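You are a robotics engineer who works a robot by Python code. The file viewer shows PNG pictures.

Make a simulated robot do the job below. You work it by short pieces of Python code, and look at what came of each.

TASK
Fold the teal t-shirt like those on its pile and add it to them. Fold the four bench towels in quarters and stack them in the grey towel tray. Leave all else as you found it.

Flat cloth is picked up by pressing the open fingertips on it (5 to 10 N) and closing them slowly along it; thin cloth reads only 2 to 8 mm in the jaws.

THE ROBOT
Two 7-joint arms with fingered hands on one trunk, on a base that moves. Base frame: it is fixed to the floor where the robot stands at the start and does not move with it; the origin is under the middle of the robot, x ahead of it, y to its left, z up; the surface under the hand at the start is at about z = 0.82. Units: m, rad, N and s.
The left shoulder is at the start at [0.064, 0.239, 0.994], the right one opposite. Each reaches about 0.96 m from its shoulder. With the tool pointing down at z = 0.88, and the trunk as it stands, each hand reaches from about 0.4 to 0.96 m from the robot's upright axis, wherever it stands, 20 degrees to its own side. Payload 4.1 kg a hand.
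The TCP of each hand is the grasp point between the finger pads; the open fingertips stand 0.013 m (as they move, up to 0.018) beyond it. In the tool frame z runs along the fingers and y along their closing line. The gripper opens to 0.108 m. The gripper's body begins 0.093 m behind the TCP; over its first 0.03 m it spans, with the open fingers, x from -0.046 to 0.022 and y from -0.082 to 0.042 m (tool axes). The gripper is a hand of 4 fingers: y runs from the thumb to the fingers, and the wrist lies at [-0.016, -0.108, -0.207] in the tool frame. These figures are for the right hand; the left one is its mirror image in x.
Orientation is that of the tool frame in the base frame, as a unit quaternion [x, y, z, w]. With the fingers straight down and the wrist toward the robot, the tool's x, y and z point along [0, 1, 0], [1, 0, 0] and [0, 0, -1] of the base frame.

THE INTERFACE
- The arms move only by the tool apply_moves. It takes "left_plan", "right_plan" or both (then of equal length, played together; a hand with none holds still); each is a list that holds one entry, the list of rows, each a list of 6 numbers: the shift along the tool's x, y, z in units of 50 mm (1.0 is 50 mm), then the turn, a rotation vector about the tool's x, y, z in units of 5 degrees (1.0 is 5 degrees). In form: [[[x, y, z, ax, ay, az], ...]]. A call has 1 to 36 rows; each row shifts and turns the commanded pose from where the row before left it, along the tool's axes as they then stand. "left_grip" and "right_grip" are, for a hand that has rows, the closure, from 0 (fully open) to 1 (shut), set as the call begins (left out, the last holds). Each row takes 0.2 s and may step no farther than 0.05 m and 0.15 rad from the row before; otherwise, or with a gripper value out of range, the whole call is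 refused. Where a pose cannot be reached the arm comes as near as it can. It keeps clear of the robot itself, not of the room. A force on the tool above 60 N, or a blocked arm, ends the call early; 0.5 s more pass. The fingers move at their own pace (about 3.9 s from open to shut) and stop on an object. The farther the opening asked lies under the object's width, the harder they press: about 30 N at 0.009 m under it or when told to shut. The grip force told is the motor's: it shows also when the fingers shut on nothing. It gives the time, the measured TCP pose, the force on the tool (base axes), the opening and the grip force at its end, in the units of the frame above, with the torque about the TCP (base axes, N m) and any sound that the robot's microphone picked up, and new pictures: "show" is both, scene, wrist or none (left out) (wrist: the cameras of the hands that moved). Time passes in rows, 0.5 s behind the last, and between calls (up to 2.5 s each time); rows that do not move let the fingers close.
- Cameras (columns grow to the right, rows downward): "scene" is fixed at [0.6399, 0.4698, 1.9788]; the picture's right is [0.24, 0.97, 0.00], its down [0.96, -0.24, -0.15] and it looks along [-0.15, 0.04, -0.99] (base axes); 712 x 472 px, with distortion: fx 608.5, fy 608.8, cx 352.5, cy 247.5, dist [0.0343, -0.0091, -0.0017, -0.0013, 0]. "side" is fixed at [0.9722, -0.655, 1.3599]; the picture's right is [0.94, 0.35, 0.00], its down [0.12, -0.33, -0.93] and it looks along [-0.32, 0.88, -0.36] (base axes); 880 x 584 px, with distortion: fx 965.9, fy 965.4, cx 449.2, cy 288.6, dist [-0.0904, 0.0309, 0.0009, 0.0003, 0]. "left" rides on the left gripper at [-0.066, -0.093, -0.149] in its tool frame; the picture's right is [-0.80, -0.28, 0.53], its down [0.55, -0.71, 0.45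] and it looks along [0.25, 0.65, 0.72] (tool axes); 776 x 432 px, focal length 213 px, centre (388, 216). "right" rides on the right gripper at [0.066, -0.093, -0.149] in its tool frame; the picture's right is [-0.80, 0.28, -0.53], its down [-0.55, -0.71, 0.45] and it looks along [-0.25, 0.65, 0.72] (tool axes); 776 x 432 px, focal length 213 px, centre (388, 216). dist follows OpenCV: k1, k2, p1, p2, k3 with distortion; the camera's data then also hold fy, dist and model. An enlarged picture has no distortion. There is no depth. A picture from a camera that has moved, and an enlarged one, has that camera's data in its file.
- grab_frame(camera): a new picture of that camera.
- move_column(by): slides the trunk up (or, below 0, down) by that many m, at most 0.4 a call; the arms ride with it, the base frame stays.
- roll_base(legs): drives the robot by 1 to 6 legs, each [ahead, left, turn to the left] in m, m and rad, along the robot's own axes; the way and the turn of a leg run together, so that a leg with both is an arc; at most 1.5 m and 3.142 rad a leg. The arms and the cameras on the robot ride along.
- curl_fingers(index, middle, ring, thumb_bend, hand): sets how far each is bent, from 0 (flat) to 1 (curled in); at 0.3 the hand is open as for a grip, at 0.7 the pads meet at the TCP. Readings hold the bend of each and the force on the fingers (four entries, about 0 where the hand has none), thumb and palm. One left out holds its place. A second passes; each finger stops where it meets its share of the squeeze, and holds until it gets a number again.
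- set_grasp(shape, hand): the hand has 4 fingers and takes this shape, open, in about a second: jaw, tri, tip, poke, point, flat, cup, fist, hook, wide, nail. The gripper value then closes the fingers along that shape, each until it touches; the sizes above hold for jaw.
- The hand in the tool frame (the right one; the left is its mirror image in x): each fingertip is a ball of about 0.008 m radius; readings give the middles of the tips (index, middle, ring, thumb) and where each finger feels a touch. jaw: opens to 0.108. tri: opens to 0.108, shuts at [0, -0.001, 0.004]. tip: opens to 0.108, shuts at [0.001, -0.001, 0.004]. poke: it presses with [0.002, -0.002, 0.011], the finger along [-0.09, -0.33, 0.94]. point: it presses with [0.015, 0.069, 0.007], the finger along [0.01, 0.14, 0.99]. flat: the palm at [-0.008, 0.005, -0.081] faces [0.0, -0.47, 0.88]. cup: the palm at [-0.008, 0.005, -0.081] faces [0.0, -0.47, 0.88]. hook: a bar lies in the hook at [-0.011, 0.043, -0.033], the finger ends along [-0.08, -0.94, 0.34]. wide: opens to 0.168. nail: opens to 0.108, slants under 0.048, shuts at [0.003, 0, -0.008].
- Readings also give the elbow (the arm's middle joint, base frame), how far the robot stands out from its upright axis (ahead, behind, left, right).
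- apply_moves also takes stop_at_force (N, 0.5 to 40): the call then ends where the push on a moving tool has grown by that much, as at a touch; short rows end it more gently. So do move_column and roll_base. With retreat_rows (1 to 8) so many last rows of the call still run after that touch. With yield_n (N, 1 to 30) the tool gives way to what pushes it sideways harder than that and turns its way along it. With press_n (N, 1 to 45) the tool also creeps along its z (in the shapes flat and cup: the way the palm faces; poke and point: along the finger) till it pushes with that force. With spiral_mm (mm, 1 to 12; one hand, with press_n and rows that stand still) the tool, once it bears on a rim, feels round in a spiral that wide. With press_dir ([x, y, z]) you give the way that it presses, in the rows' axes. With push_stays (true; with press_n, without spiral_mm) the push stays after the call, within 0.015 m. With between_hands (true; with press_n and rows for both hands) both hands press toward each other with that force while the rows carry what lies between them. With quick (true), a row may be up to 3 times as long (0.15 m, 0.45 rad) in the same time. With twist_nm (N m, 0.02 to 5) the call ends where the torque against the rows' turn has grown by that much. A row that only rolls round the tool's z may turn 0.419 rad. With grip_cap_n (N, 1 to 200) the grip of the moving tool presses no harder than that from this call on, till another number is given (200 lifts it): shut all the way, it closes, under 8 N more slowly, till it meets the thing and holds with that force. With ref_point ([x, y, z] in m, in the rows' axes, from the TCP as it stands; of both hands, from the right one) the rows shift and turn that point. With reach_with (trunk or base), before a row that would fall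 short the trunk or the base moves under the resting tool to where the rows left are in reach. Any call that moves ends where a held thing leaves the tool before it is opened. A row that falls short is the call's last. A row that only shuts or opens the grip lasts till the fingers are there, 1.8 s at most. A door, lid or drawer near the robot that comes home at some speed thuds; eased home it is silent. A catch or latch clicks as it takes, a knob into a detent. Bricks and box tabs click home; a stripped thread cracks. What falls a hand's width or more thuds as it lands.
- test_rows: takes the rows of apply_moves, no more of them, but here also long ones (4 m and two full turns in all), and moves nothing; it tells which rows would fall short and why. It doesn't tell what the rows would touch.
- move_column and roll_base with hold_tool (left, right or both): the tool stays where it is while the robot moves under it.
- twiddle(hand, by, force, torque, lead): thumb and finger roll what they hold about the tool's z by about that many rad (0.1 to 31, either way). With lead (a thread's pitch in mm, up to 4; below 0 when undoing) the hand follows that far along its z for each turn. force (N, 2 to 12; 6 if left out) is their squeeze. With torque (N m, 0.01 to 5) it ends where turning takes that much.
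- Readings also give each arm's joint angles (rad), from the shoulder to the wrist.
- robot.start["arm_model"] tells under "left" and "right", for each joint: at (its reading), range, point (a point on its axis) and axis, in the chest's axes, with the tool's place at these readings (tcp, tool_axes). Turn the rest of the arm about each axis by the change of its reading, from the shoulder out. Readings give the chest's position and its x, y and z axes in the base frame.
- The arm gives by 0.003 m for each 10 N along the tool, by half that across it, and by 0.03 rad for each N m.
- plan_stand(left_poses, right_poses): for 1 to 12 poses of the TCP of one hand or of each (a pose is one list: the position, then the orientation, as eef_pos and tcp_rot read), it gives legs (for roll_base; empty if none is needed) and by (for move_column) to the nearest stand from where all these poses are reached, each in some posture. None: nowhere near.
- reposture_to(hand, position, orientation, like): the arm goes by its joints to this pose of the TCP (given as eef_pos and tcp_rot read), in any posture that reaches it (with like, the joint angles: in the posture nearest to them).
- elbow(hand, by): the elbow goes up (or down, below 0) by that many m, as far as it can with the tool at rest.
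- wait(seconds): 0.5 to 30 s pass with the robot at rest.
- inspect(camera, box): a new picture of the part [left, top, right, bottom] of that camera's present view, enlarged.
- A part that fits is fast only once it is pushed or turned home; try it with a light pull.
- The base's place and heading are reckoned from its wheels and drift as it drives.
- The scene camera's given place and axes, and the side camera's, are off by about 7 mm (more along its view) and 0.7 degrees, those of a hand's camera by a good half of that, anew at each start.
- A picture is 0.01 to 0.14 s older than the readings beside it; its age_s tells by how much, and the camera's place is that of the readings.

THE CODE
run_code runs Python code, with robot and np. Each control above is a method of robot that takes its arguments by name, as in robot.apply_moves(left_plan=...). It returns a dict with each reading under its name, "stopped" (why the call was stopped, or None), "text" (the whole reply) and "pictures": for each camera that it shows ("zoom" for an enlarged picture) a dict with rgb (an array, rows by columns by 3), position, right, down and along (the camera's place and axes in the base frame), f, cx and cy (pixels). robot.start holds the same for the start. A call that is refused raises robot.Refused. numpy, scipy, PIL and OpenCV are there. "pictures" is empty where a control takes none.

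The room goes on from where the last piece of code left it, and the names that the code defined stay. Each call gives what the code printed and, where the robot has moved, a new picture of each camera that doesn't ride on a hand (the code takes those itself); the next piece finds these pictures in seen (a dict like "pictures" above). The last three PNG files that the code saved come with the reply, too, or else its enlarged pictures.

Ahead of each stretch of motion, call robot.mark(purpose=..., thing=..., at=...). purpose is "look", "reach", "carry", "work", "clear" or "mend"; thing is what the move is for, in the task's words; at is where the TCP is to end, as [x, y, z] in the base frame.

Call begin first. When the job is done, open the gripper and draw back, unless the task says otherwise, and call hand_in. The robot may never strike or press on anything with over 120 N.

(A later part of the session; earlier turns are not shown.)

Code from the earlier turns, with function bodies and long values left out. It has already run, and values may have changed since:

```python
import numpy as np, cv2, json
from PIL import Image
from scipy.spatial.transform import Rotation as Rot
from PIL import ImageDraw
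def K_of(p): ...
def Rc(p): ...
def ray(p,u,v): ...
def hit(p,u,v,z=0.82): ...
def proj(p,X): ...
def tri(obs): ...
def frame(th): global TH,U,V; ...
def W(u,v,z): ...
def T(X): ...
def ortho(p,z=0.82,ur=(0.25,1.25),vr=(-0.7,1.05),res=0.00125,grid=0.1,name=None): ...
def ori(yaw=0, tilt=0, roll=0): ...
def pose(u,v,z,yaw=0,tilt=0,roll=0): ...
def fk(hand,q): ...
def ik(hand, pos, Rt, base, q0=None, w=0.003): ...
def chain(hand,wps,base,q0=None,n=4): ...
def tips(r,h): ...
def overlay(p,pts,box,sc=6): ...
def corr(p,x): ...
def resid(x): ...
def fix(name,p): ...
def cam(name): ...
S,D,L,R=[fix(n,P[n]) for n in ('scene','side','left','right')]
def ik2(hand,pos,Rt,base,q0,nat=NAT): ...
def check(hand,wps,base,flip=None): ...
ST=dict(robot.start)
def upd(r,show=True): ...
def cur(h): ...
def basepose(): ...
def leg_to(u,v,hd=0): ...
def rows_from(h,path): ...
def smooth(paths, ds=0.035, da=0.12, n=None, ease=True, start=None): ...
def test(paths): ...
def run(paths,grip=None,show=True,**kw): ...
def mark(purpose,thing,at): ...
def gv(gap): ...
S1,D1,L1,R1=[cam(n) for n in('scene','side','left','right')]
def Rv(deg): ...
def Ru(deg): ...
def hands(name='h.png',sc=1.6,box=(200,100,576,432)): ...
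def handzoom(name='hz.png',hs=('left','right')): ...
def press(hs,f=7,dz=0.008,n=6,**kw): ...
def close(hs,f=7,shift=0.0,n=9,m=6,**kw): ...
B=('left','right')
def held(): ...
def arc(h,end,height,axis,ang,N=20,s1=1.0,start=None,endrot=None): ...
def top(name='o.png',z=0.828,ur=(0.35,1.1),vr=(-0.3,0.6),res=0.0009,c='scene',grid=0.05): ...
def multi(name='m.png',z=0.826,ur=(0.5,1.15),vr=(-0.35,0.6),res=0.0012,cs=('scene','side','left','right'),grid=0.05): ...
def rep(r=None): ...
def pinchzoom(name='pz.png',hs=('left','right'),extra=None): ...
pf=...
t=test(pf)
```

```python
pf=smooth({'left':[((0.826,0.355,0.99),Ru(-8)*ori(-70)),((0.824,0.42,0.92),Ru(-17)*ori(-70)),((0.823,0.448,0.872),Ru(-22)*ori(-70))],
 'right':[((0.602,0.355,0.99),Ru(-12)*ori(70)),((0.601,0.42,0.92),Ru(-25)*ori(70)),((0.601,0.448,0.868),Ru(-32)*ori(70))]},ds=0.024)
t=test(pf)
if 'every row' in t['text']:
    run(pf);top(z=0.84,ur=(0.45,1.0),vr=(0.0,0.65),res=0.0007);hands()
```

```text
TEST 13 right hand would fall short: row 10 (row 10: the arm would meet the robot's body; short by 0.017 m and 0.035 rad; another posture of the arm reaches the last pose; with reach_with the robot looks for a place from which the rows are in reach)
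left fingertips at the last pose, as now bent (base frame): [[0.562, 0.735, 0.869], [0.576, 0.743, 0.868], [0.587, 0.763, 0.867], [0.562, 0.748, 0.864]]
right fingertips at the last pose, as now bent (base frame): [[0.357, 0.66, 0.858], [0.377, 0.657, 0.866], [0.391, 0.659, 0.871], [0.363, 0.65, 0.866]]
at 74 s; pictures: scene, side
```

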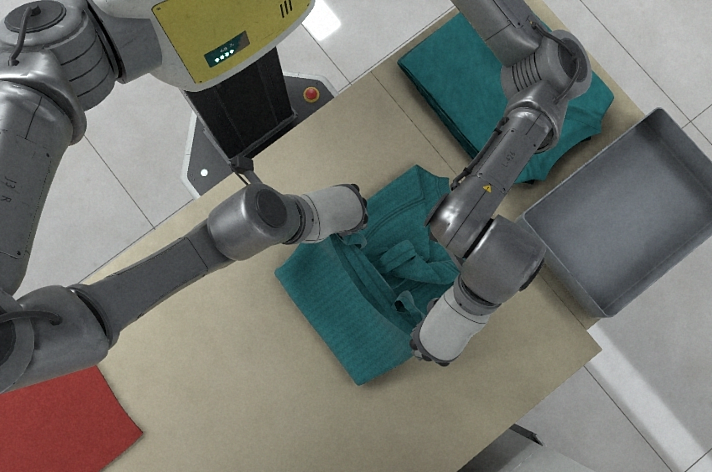

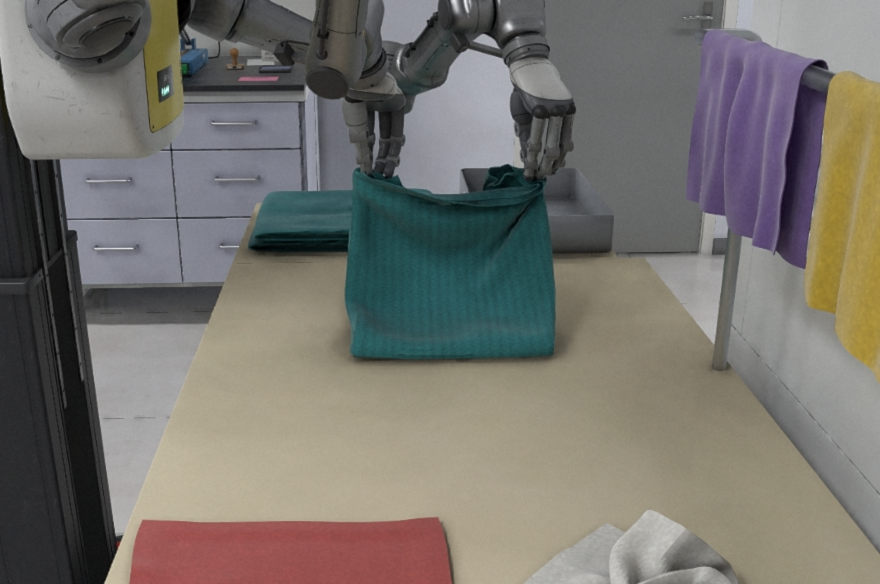

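```python
for tr_ in (28,22,15):
    pf=smooth({'left':[((0.826,0.355,0.99),Ru(-8)*ori(-70)),((0.824,0.42,0.92),Ru(-17)*ori(-70)),((0.823,0.448,0.872),Ru(-22)*ori(-70))],
     'right':[((0.603,0.355,0.99),Ru(-tr_*0.25)*ori(70)),((0.603,0.42,0.92),Ru(-tr_*0.65)*ori(70)),((0.603,0.448,0.868),Ru(-tr_)*ori(70))]},ds=0.024)
    t=test(pf)
    if 'every row' in t['text']:
        run(pf);top(z=0.84,ur=(0.45,1.0),vr=(0.0,0.65),res=0.0007);hands();break
```

```text
TEST 13 right hand would fall short: row 12 (row 12: the arm would meet the robot's body; short by 0.009 m and 0.035 rad; another posture of the arm reaches the last pose; with reach_with the robot looks for a place from which the rows are in reach)
left fingertips at the last pose, as now bent (base frame): [[0.562, 0.735, 0.869], [0.576, 0.743, 0.868], [0.587, 0.763, 0.867], [0.562, 0.748, 0.864]]
right fingertips at the last pose, as now bent (base frame): [[0.358, 0.662, 0.858], [0.379, 0.658, 0.866], [0.393, 0.66, 0.87], [0.365, 0.652, 0.866]]
TEST 13 every row is in reach
left fingertips at the last pose, as now bent (base frame): [[0.562, 0.735, 0.869], [0.576, 0.743, 0.868], [0.587, 0.763, 0.867], [0.562, 0.748, 0.864]]
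right fingertips at the last pose, as now bent (base frame): [[0.358, 0.663, 0.859], [0.378, 0.659, 0.865], [0.393, 0.66, 0.87], [0.365, 0.652, 0.866]]
t 77.9 stopped None
  l [0.8225 0.4471 0.8716] F [0.  0.1 2.4] gap 0.0 sep 0.0104 0.0140 lowtip 0.8561 elb [0.49 0.77 1.01] q [ 0.5  0.7 -0.5  1.7  1.5 -1.  -0.6]
  r [0.6038 0.448  0.868 ] F [ 0.6  0.2 -0.2] gap 0.0 sep 0.0127 0.0049 lowtip 0.8513 elb [0.64 0.23 1.38] q [ 2.   0.1 -2.2  2.   0.7 -0.6  1.6]
at 78 s; pictures: scene, side, o.png, h.png
```

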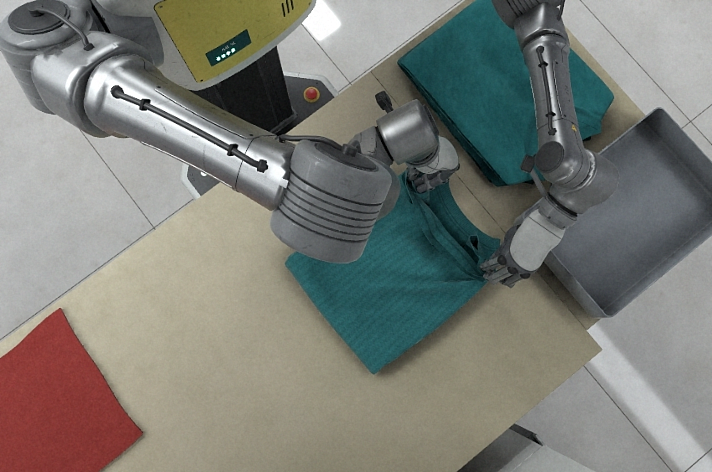

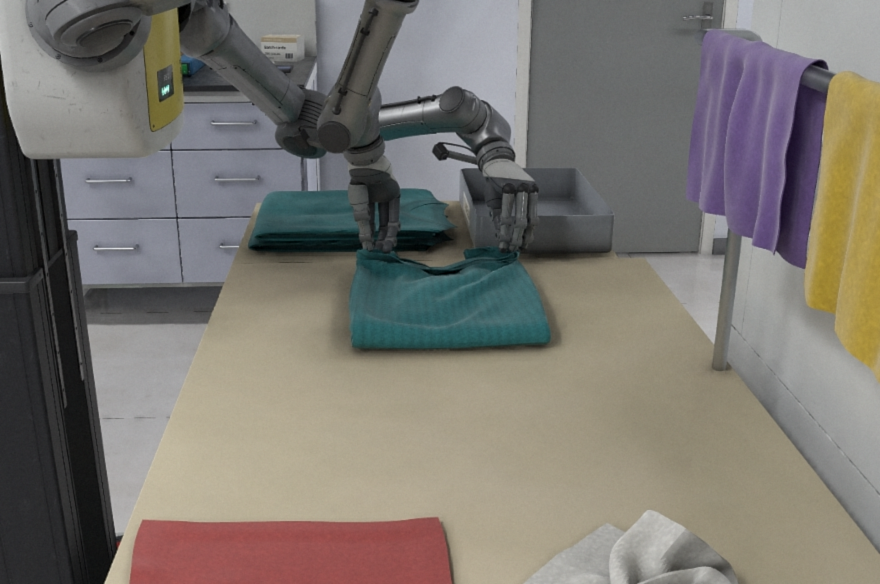

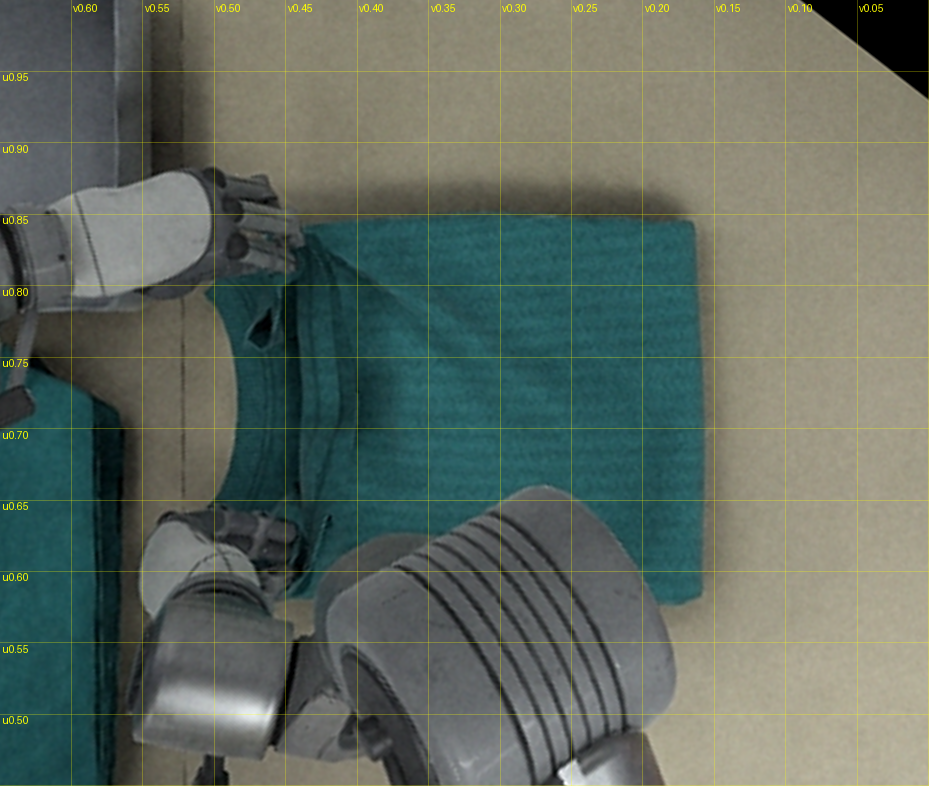

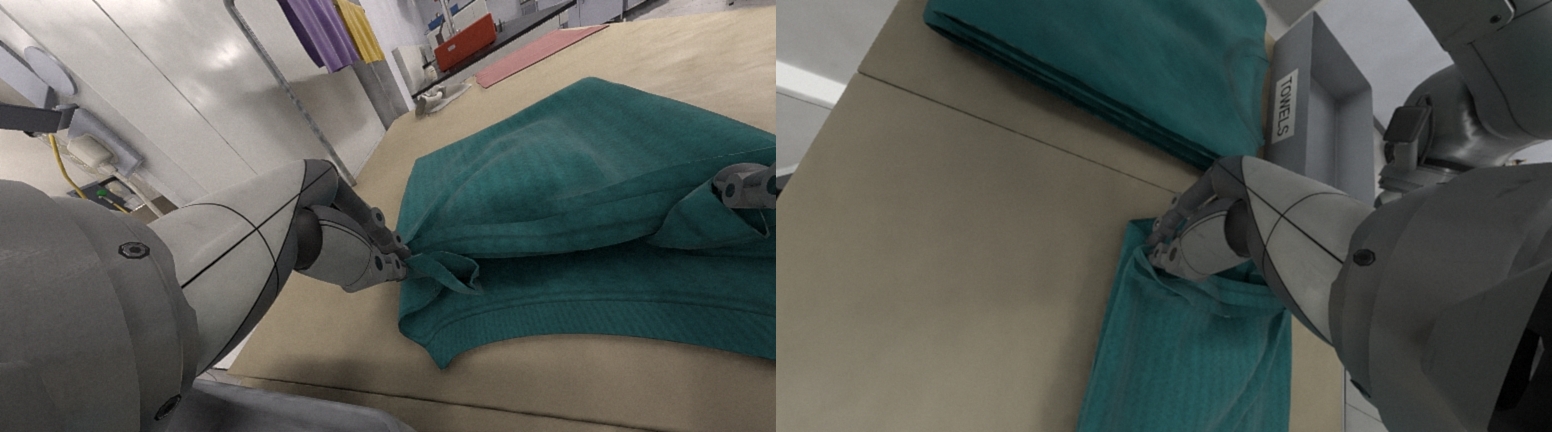

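```python
mark('clear','teal t-shirt',(0.82,0.45,0.96))
pa=smooth({'left':[((0.823,0.451,0.864),Ru(-20)*ori(-70))],'right':[((0.603,0.452,0.86),Ru(-20)*ori(70))]},n=4,ease=False)
pb=smooth({'left':[((0.823,0.467,0.864),Ru(-8)*ori(-70)),((0.823,0.48,0.872),ori(-70)),((0.822,0.47,0.92),ori(-72)),((0.82,0.42,0.97),ori(-75))],
 'right':[((0.603,0.468,0.859),Ru(-8)*ori(70)),((0.603,0.486,0.862),ori(70)),((0.603,0.48,0.92),ori(62)),((0.605,0.40,0.97),ori(40))]},ds=0.028,start={h:pa[h][-1] for h in B})
pa={h:pa[h]+pb[h] for h in B}
t=test(pa)
if 'every row' in t['text']:
    run(pa,grip={'left':gv(0.028),'right':gv(0.028)});top(z=0.84,ur=(0.45,1.0),vr=(0.0,0.65),res=0.0007);hands()
    Image.fromarray(robot.inspect(camera='side',box=[320,220,590,380])['pictures']['zoom']['rgb']).save('z.png')
```

```text
TEST 15 every row is in reach
left fingertips at the last pose, as now bent (base frame): [[0.57, 0.711, 0.965], [0.585, 0.718, 0.965], [0.597, 0.736, 0.969], [0.57, 0.725, 0.965]]
right fingertips at the last pose, as now bent (base frame): [[0.383, 0.626, 0.966], [0.399, 0.61, 0.967], [0.412, 0.603, 0.969], [0.384, 0.611, 0.967]]
t 81.7 stopped None
  l [0.8205 0.4202 0.9701] F [-0.4  1.1  1.9] gap 0.0296 sep 0.0451 0.0455 lowtip 0.9569 elb [0.57 0.76 1.08] q [ 0.8  0.7 -0.7  1.9  1.3 -1.3 -0.2]
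  r [0.6043 0.4    0.9702] F [-0.5  1.1 -0.2] gap 0.0273 sep 0.0438 0.0436 lowtip 0.9567 elb [0.68 0.04 1.32] q [ 1.7  0.5 -2.   2.4  0.4 -1.2  1.9]
at 82 s; pictures: scene, side, o.png, h.png, z.png
```

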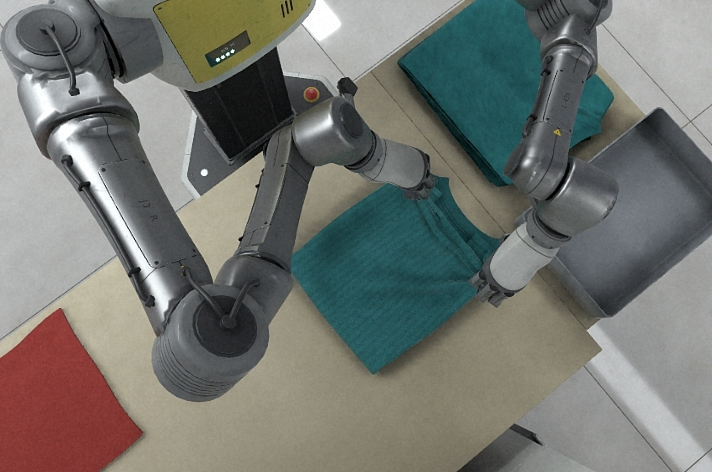

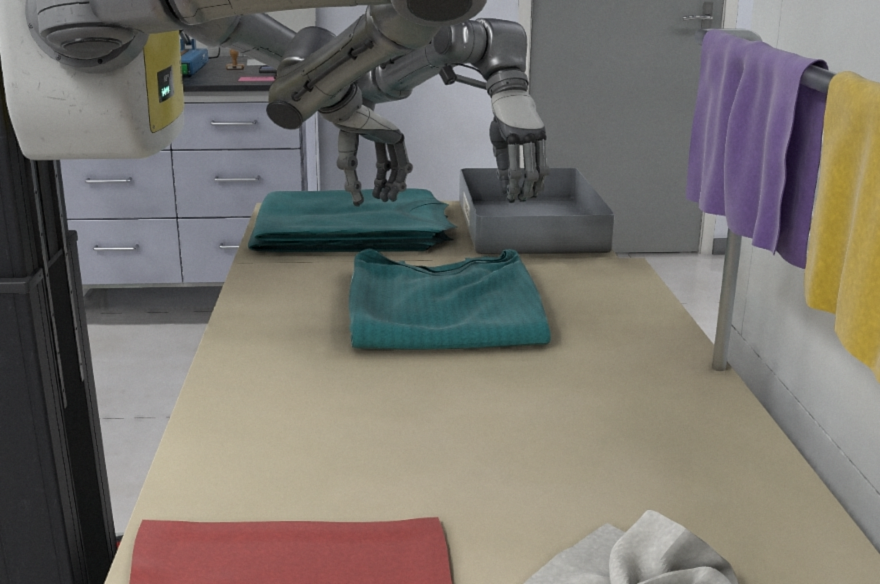

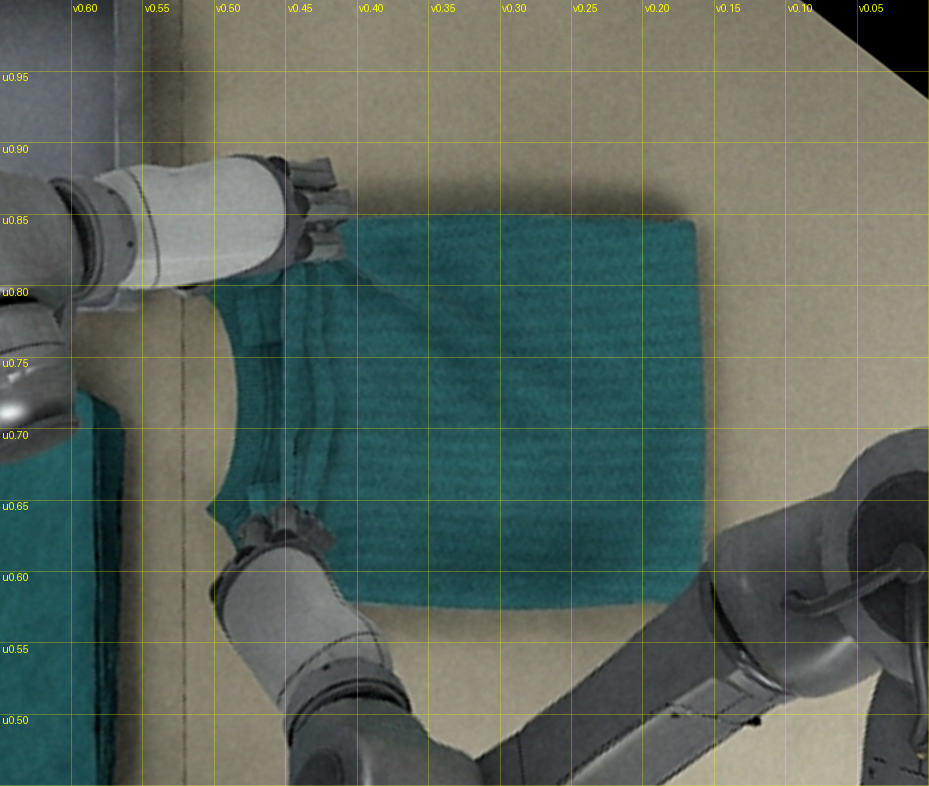

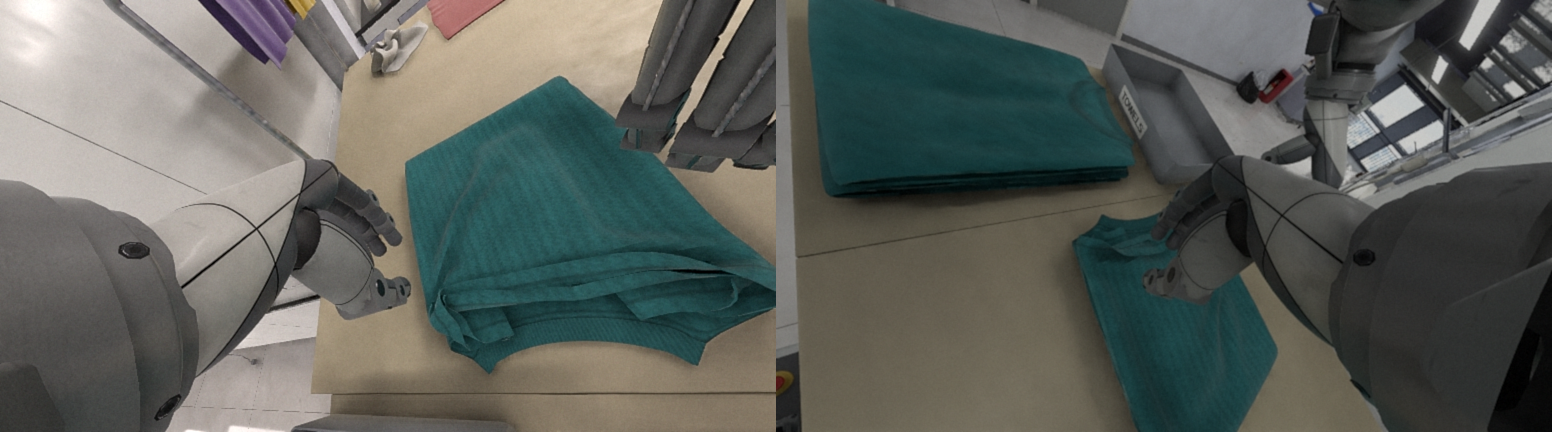

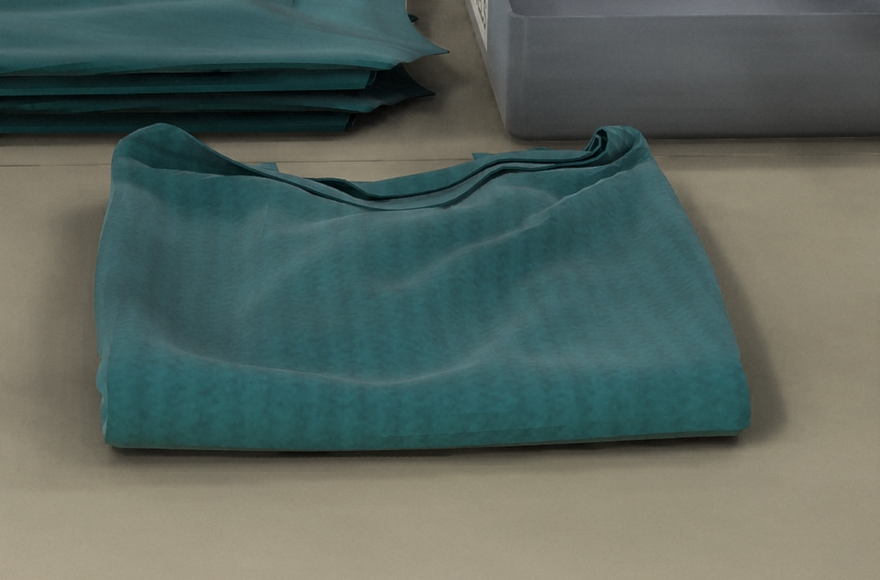

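```python
def emu(paths,base,start_from_cur=True):
    # express table-frame paths, meant for a stand 'base', at the present stand
    b0=basepose();Q=Rot.from_euler('z',np.radians(b0[2]-base[2]));out={}
    for h,p in paths.items():
        out[h]=[(Q.apply(np.array(x)-[base[0],base[1],0])+[b0[0],b0[1],(b0[3]-base[3]) if len(base)>3 else 0],Q*Rr) for x,Rr in p]
    return out
def ride(h,base):
    b0=basepose();Q=Rot.from_euler('z',np.radians(base[2]-b0[2]));x,Rr=cur(h)
    return Q.apply(x-[b0[0],b0[1],0])+[base[0],base[1],(base[3]-b0[3]) if len(base)>3 else 0],Q*Rr
def tshort(paths):
    kw={h+'_plan':[rows_from(h,p)[:36]] for h,p in paths.items()}
    t=robot.test_rows(**kw)['text'];t='\n'.join(l for l in t.split('\n') if 'fingertips' not in l);print(len(next(iter(paths.values()))),t[:500]);return 'every row' in t
def Tl(yaw,tilt): return Ru(-tilt)*ori(yaw)  # for hands pointing to -v: tilt<0 = fingers under
for base in [(0.2,0.5,-40),(0.22,0.48,-50),(0.25,0.45,-50),(0.2,0.45,-45),(0.25,0.5,-55)]:
    st={h:ride(h,base) for h in B}
    wp={'left':[((0.805,0.15,0.90),Tl(-92,-30)),((0.808,0.168,0.85),Tl(-92,-40)),((0.808,0.24,1.02),Tl(-92,-15)),((0.808,0.42,1.2),Tl(-92,15))],
        'right':[((0.612,0.15,0.90),Tl(-80,-30)),((0.614,0.168,0.85),Tl(-85,-40)),((0.614,0.24,1.02),Tl(-85,-15)),((0.614,0.42,1.2),Tl(-85,15))]}
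    pa=smooth(wp,ds=0.05,da=0.2,start=st);print(base,end=' ');tshort(emu(pa,base))
```

```text
(0.2, 0.5, -40) 20 right hand would fall short: row 18, 19, 20 (row 18: the arm would meet the robot's body; short by 0.021 m and 0.035 rad; no clear posture reaches the last pose from here; it does with the base 0.071 m ahead and 0.071 to the left and the trunk moved by -0.15; it does with the tool turned by [0.192, 0.489, -0.017] rad about the base axes; with reach_with the robot looks for a place from which the rows are in reach)
(0.22, 0.48, -50) 20 right hand would fall short: row 17, 18, 19, 20 (row 17: the arm would meet the robot's body; short by 0.022 m and 0.052 rad; no clear posture reaches the last pose from here; it does with the base 0.0 m ahead and 0.1 to the left and the trunk moved by -0.15; with reach_with the robot looks for a place from which the rows are in reach)
(0.25, 0.45, -50) 20 right hand would fall short: row 17, 18, 19, 20 (row 17: the arm would meet the robot's body; short by 0.032 m and 0.07 rad; no clear posture reaches the last pose from here; it does with the base 0.0 m ahead and 0.1 to the left and the trunk moved by -0.15; with reach_with the robot looks for a place from which the rows are in reach)
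(0.2, 0.45, -45) 20 right hand would fall short: row 17, 18, 19, 20 (row 17: the arm would meet the robot's body; short by 0.021 m and 0.035 rad; no clear posture reaches the last pose from here; it does with the base -0.141 m ahead and 0.141 to the left; with reach_with the robot looks for a place from which the rows are in reach)
(0.25, 0.5, -55) 19 right hand would fall short: row 16, 17, 18, 19 (row 16: the arm would meet the robot's body; short by 0.023 m and 0.052 rad; no clear posture reaches the last pose from here; it does with the base 0.0 m ahead and 0.1 to the left and the trunk moved by -0.15; with reach_with the robot looks for a place from which the rows are in reach)
at 82 s; pictures: scene, side
```

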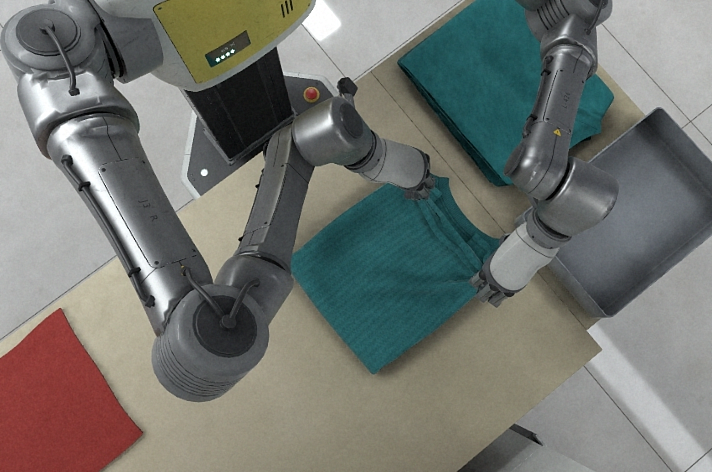

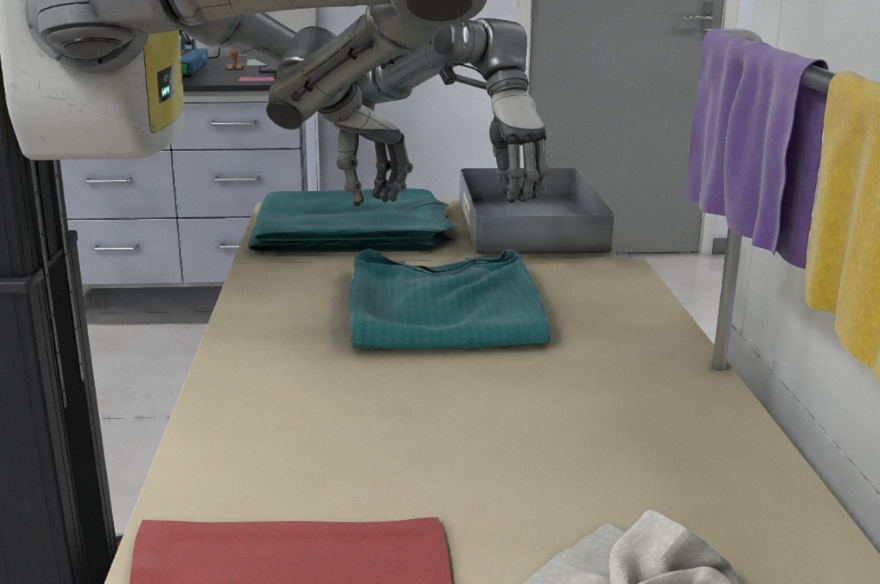

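```python
def rel(base,x,y,z): 
    a=np.radians(base[2]);return (base[0]+x*np.cos(a)-y*np.sin(a),base[1]+x*np.sin(a)+y*np.cos(a),z)
b1=(0.2,0.48,-45)
for b2u in (-0.06,-0.12):
    b2=(b2u,0.712,0)
    st={h:ride(h,b1) for h in B}
    wp={'left':[((0.805,0.15,0.90),Tl(-92,-30)),((0.808,0.168,0.85),Tl(-92,-40)),((0.815,0.22,1.02),Tl(-92,-15)),((0.83,0.25,1.19),Tl(-90,10)),(rel(b1,0.66,0.097,1.255),ori(-45-7,25))],
        'right':[((0.612,0.15,0.90),Tl(-80,-30)),((0.614,0.168,0.85),Tl(-85,-40)),((0.621,0.22,1.02),Tl(-85,-15)),((0.637,0.235,1.19),Tl(-80,10)),(rel(b1,0.66,-0.097,1.255),ori(-45+7,25))]}
    pa=emu(smooth(wp,ds=0.06,da=0.25,start=st),b1)
    st2={'left':(np.array(rel(b2,0.66,0.097,1.255)),ori(-7,25)),'right':(np.array(rel(b2,0.66,-0.097,1.255)),ori(7,25))}
    wp2={'left':[((0.75,0.809,1.22),ori(-7,25)),((0.42,0.809,0.90),ori(-7,38)),((0.37,0.809,0.90),ori(-7,38))],'right':[((0.75,0.615,1.22),ori(7,25)),((0.42,0.615,0.90),ori(7,38)),((0.37,0.615,0.90),ori(7,38))]}
    pb=emu(smooth(wp2,ds=0.07,da=0.25,start=st2),b2)
    print(b2,len(pa['left']),end=' ');tshort({h:pa[h]+pb[h] for h in B})
ortho(L1,z=0.0,ur=(-0.6,1.4),vr=(0,2.6),res=0.003,grid=0.2,name='o.png')
ortho(cam('side'),z=0.0,ur=(-0.8,1.4),vr=(0,3.0),res=0.003,grid=0.2,name='o2.png')
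```

```text
(-0.06, 0.712, 0) 21 33 every row is in reach
(-0.12, 0.712, 0) 21 34 every row is in reach
at 82 s; pictures: scene, side, o.png, o2.png
```

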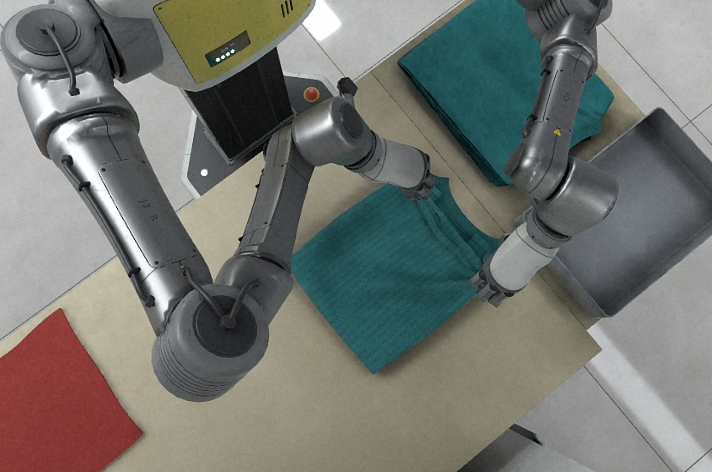

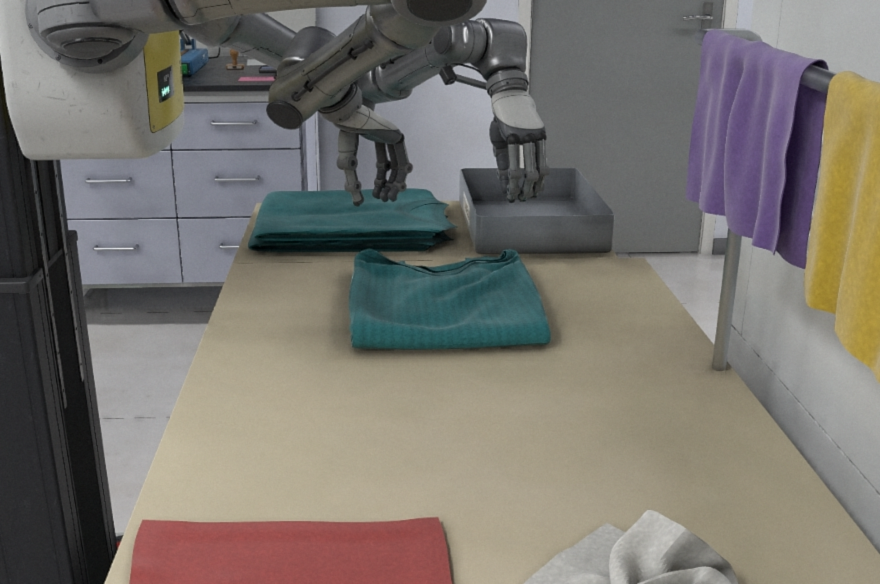

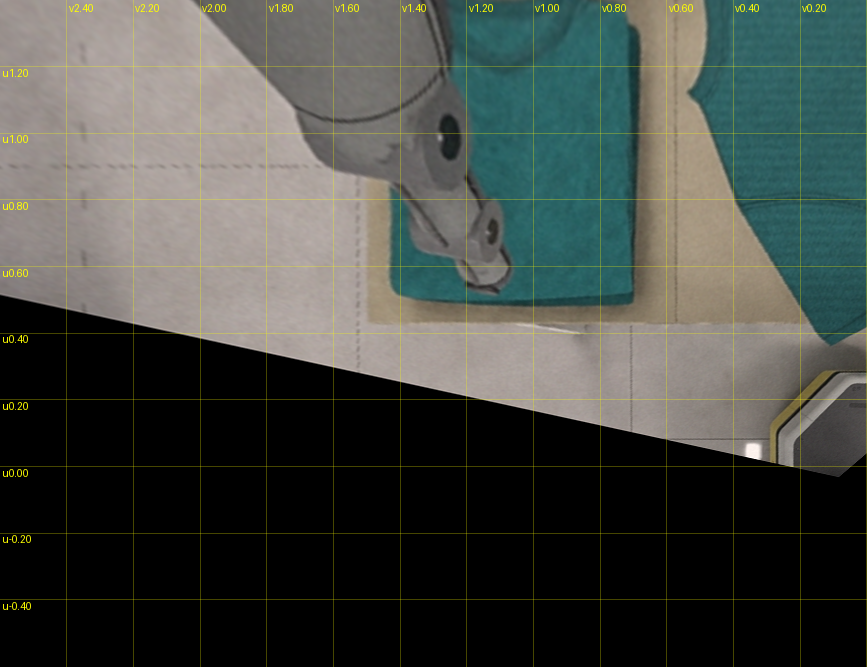

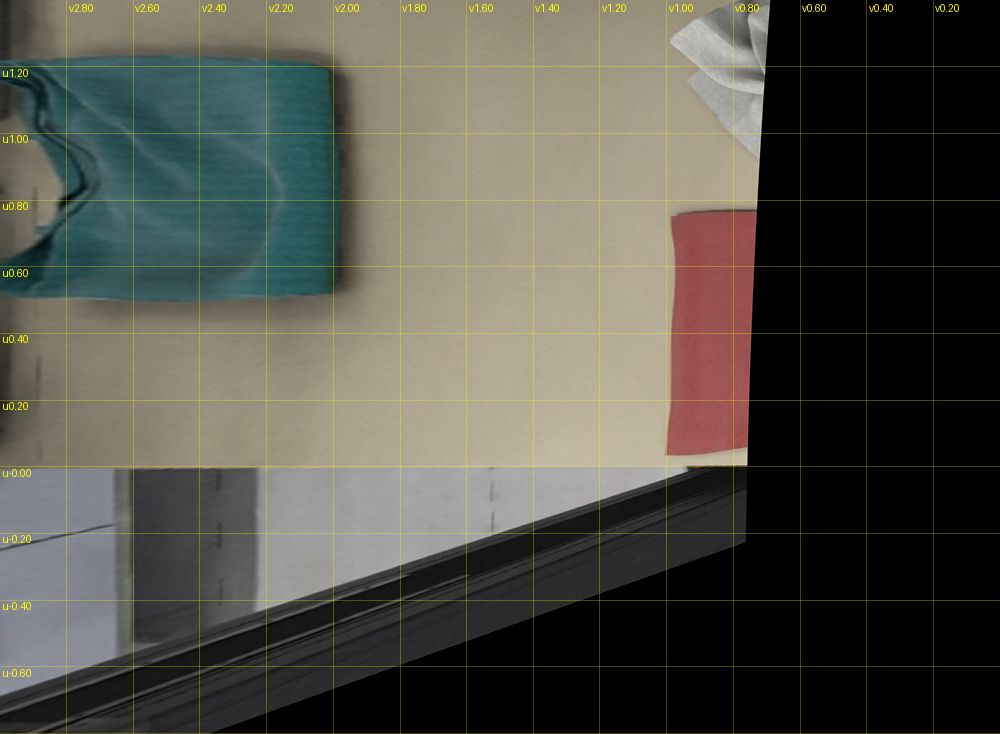

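```python
mark('reach','teal t-shirt',(0.808,0.165,0.85))
r=upd(robot.roll_base(legs=[leg_to(*b1)]));print(basepose())
ps=multi(z=0.835,ur=(0.35,1.1),vr=(-0.35,0.6),res=0.0012)
```

```text
t 84.0 stopped None
  l [0.7064 0.1204 0.9698] F [0.3 0.7 2.3] gap 0.0296 sep 0.0451 0.0455 lowtip 0.9566 elb [0.75 0.54 1.08] q [ 0.8  0.7 -0.7  1.9  1.3 -1.3 -0.2]
  r [0.5359 0.255  0.97  ] F [ 0.4  0.  -0.3] gap 0.0273 sep 0.0438 0.0436 lowtip 0.9565 elb [ 0.34 -0.05  1.32] q [ 1.7  0.5 -2.   2.4  0.4 -1.2  1.9]
(np.float64(0.19898945432503956), np.float64(0.472777248889393), np.float64(-43.90974815250032), 1.26)
at 84 s; pictures: scene, side, m.png
```

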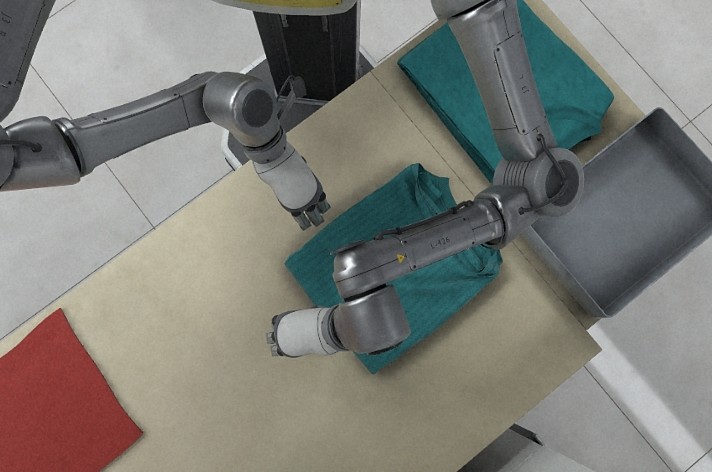

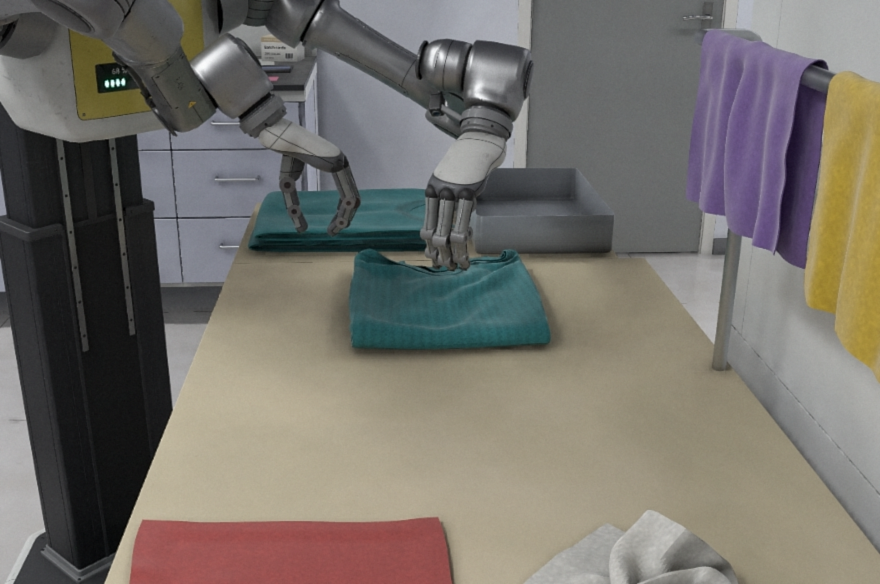

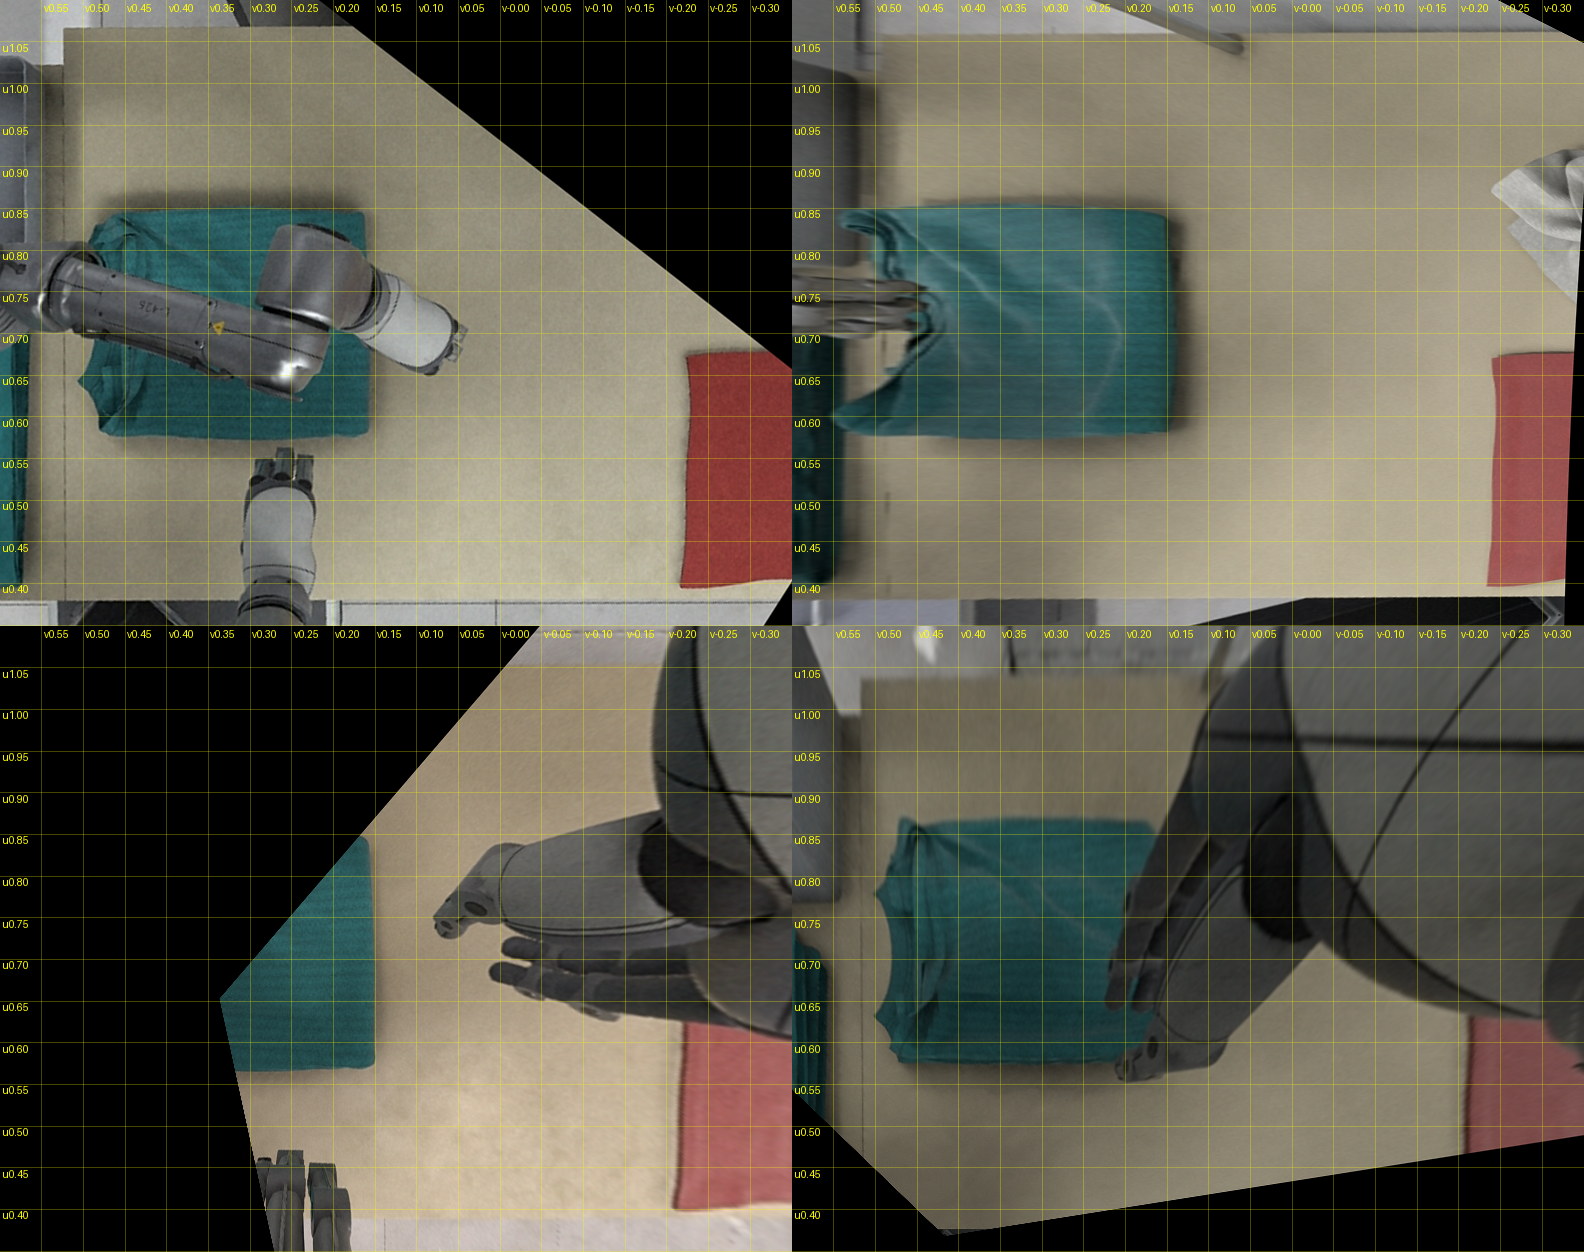

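```python
def zoomat(c,X,half=0.08):
    p={'scene':S,'side':D}.get(c) or cam(c);q=proj(p,X)[0];hw=max(40,p['f']*half/np.linalg.norm(np.array(X)-p['position']));H,Wd=p['rgb'].shape[:2]
    box=[int(max(0,q[0]-hw*1.5)),int(max(0,q[1]-hw)),int(min(Wd,q[0]+hw*1.5)),int(min(H,q[1]+hw))]
    return fix(c,robot.inspect(camera=c,box=box)['pictures']['zoom'])
def draw_tips(p,hs=B):
    I=Image.fromarray(p['rgb']);d=ImageDraw.Draw(I)
    for h in hs:
        for X in tips(ST,h):
            X=X-DR;q=proj(p,X)[0];rad=p['f']*0.008/np.linalg.norm(X-p['position'])
            if np.isfinite(q).all(): d.ellipse([q[0]-rad,q[1]-rad,q[0]+rad,q[1]+rad],outline=(255,0,0))
    return I
DR=np.zeros(3)
def mosaic(ims,name,nc=2):
    w=max(i.width for i in ims);h=max(i.height for i in ims);M=Image.new('RGB',(w*nc,h*((len(ims)+nc-1)//nc)))
    for i,I in enumerate(ims):M.paste(I,(w*(i%nc),h*(i//nc)))
    M.save(name)
def tipcheck(name='t.png',hs=B,cs=('scene','side'),half=0.06):
    ims=[]
    for c in cs:
        for h in hs:
            try: ims.append(draw_tips(zoomat(c,np.array(ST[h+'_eef_pos']),half)))
            except Exception as e: print(c,h,e)
    mosaic(ims,name)
tipcheck()
```

```text
at 84 s; pictures: t.png
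```

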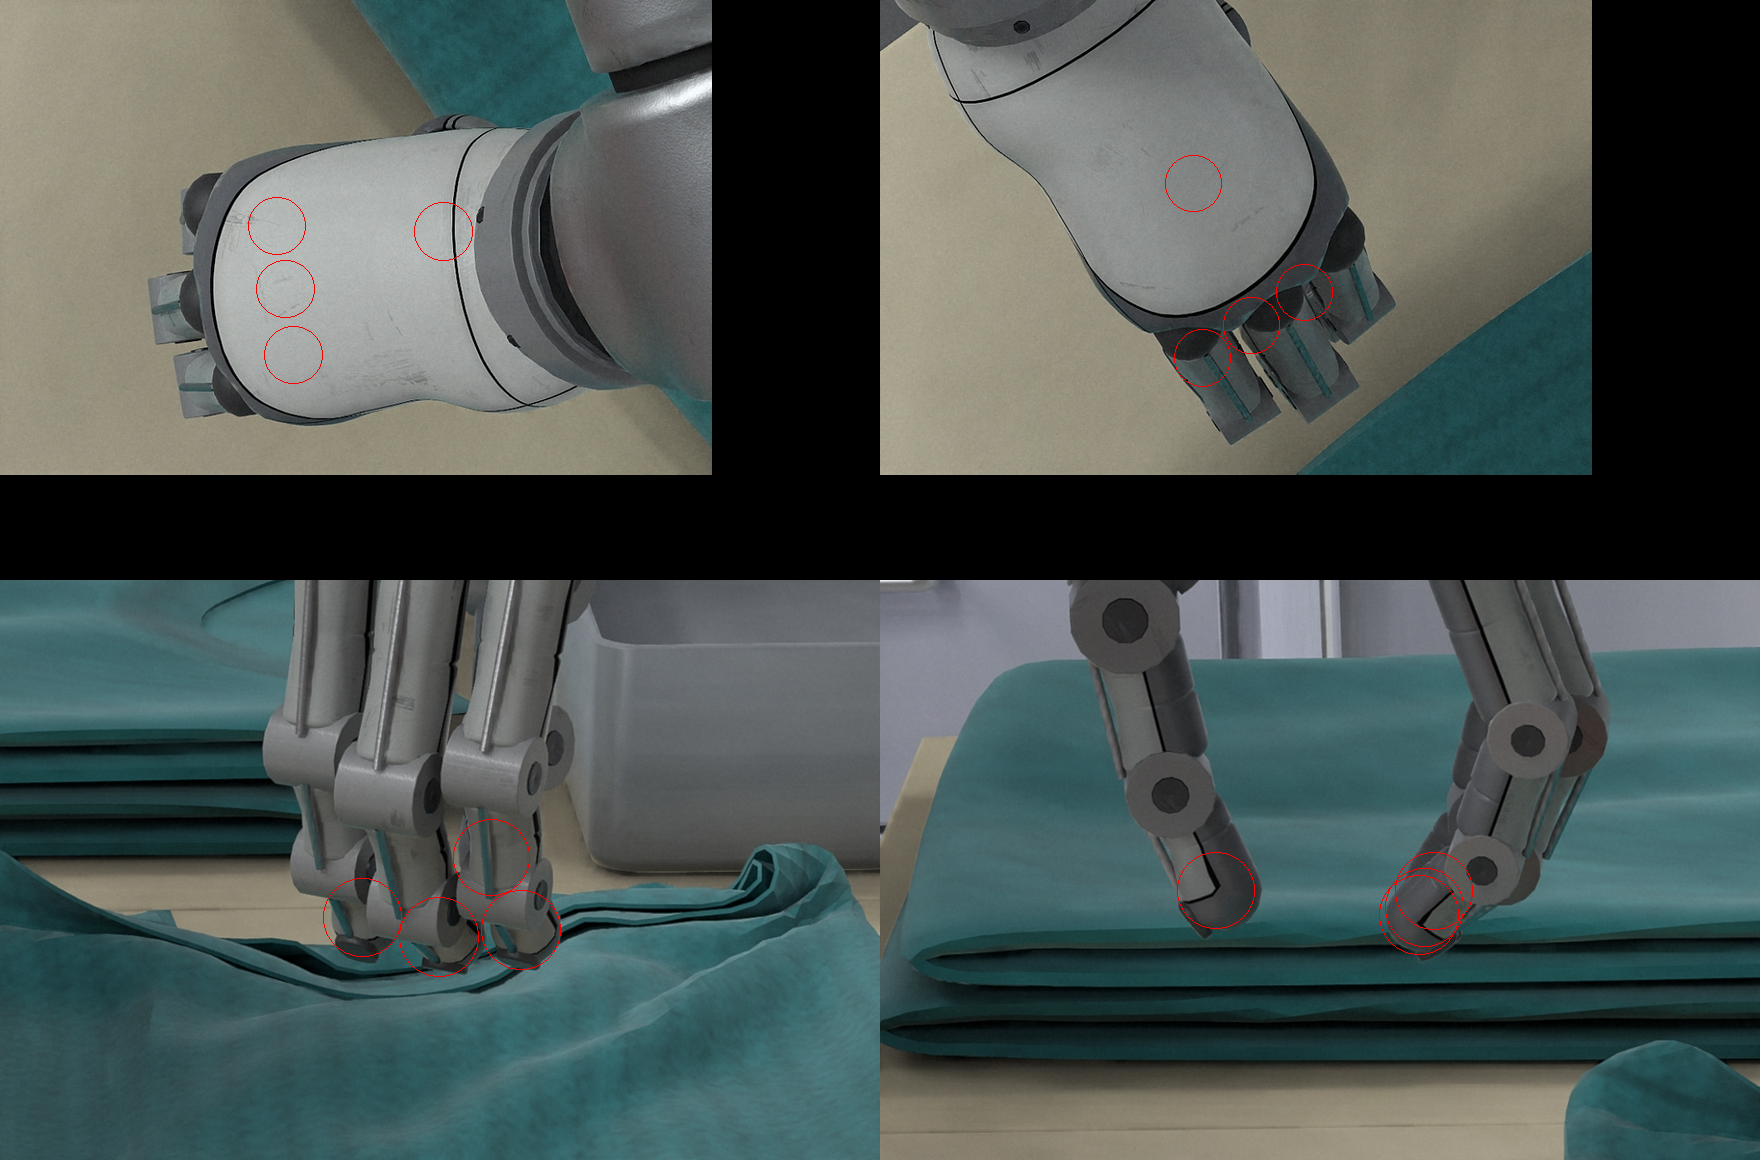

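```python
QL,QR=Tl(-90,-38),Tl(-88,-38)
wp={'left':[((0.80,0.135,0.91),Tl(-95,-26)),((0.806,0.158,0.859),QL)],'right':[((0.612,0.14,0.91),Tl(-72,-26)),((0.617,0.155,0.859),QR)]}
pa=smooth(wp,ds=0.03,da=0.12)
if tshort(pa):
    run(pa,grip={'left':gv(0.05),'right':gv(0.05)})
    for h in B: print([np.round(T(x),4) for x in tips(ST,h)])
    handzoom();Image.fromarray(robot.inspect(camera='side',box=[310,230,590,400])['pictures']['zoom']['rgb']).save('z.png')
```

```text
16 every row is in reach
t 87.7 stopped None
  l [0.8061 0.1586 0.859 ] F [ 0.1 -0.3  0.9] gap 0.0486 sep 0.0661 0.0662 lowtip 0.8278 elb [0.74 0.45 1.1 ] q [ 1.   0.5 -0.9  1.4  1.1 -1.6  0.1]
  r [0.6171 0.1556 0.8589] F [ 1.8 -1.8  3.5] gap 0.0473 sep 0.0662 0.0643 lowtip 0.8265 elb [ 0.33 -0.06  1.23] q [ 1.4  0.5 -1.7  1.8  1.3 -1.1  2.4]
[array([0.7992, 0.1353, 0.8359]), array([0.8164, 0.1354, 0.8358]), array([0.8334, 0.1326, 0.8371]), array([0.8093, 0.1873, 0.8768])]
[array([0.6276, 0.1333, 0.8345]), array([0.6086, 0.1334, 0.8363]), array([0.5914, 0.1287, 0.838 ]), array([0.6124, 0.1835, 0.877 ])]
at 88 s; pictures: scene, side, hz.png, z.png
```

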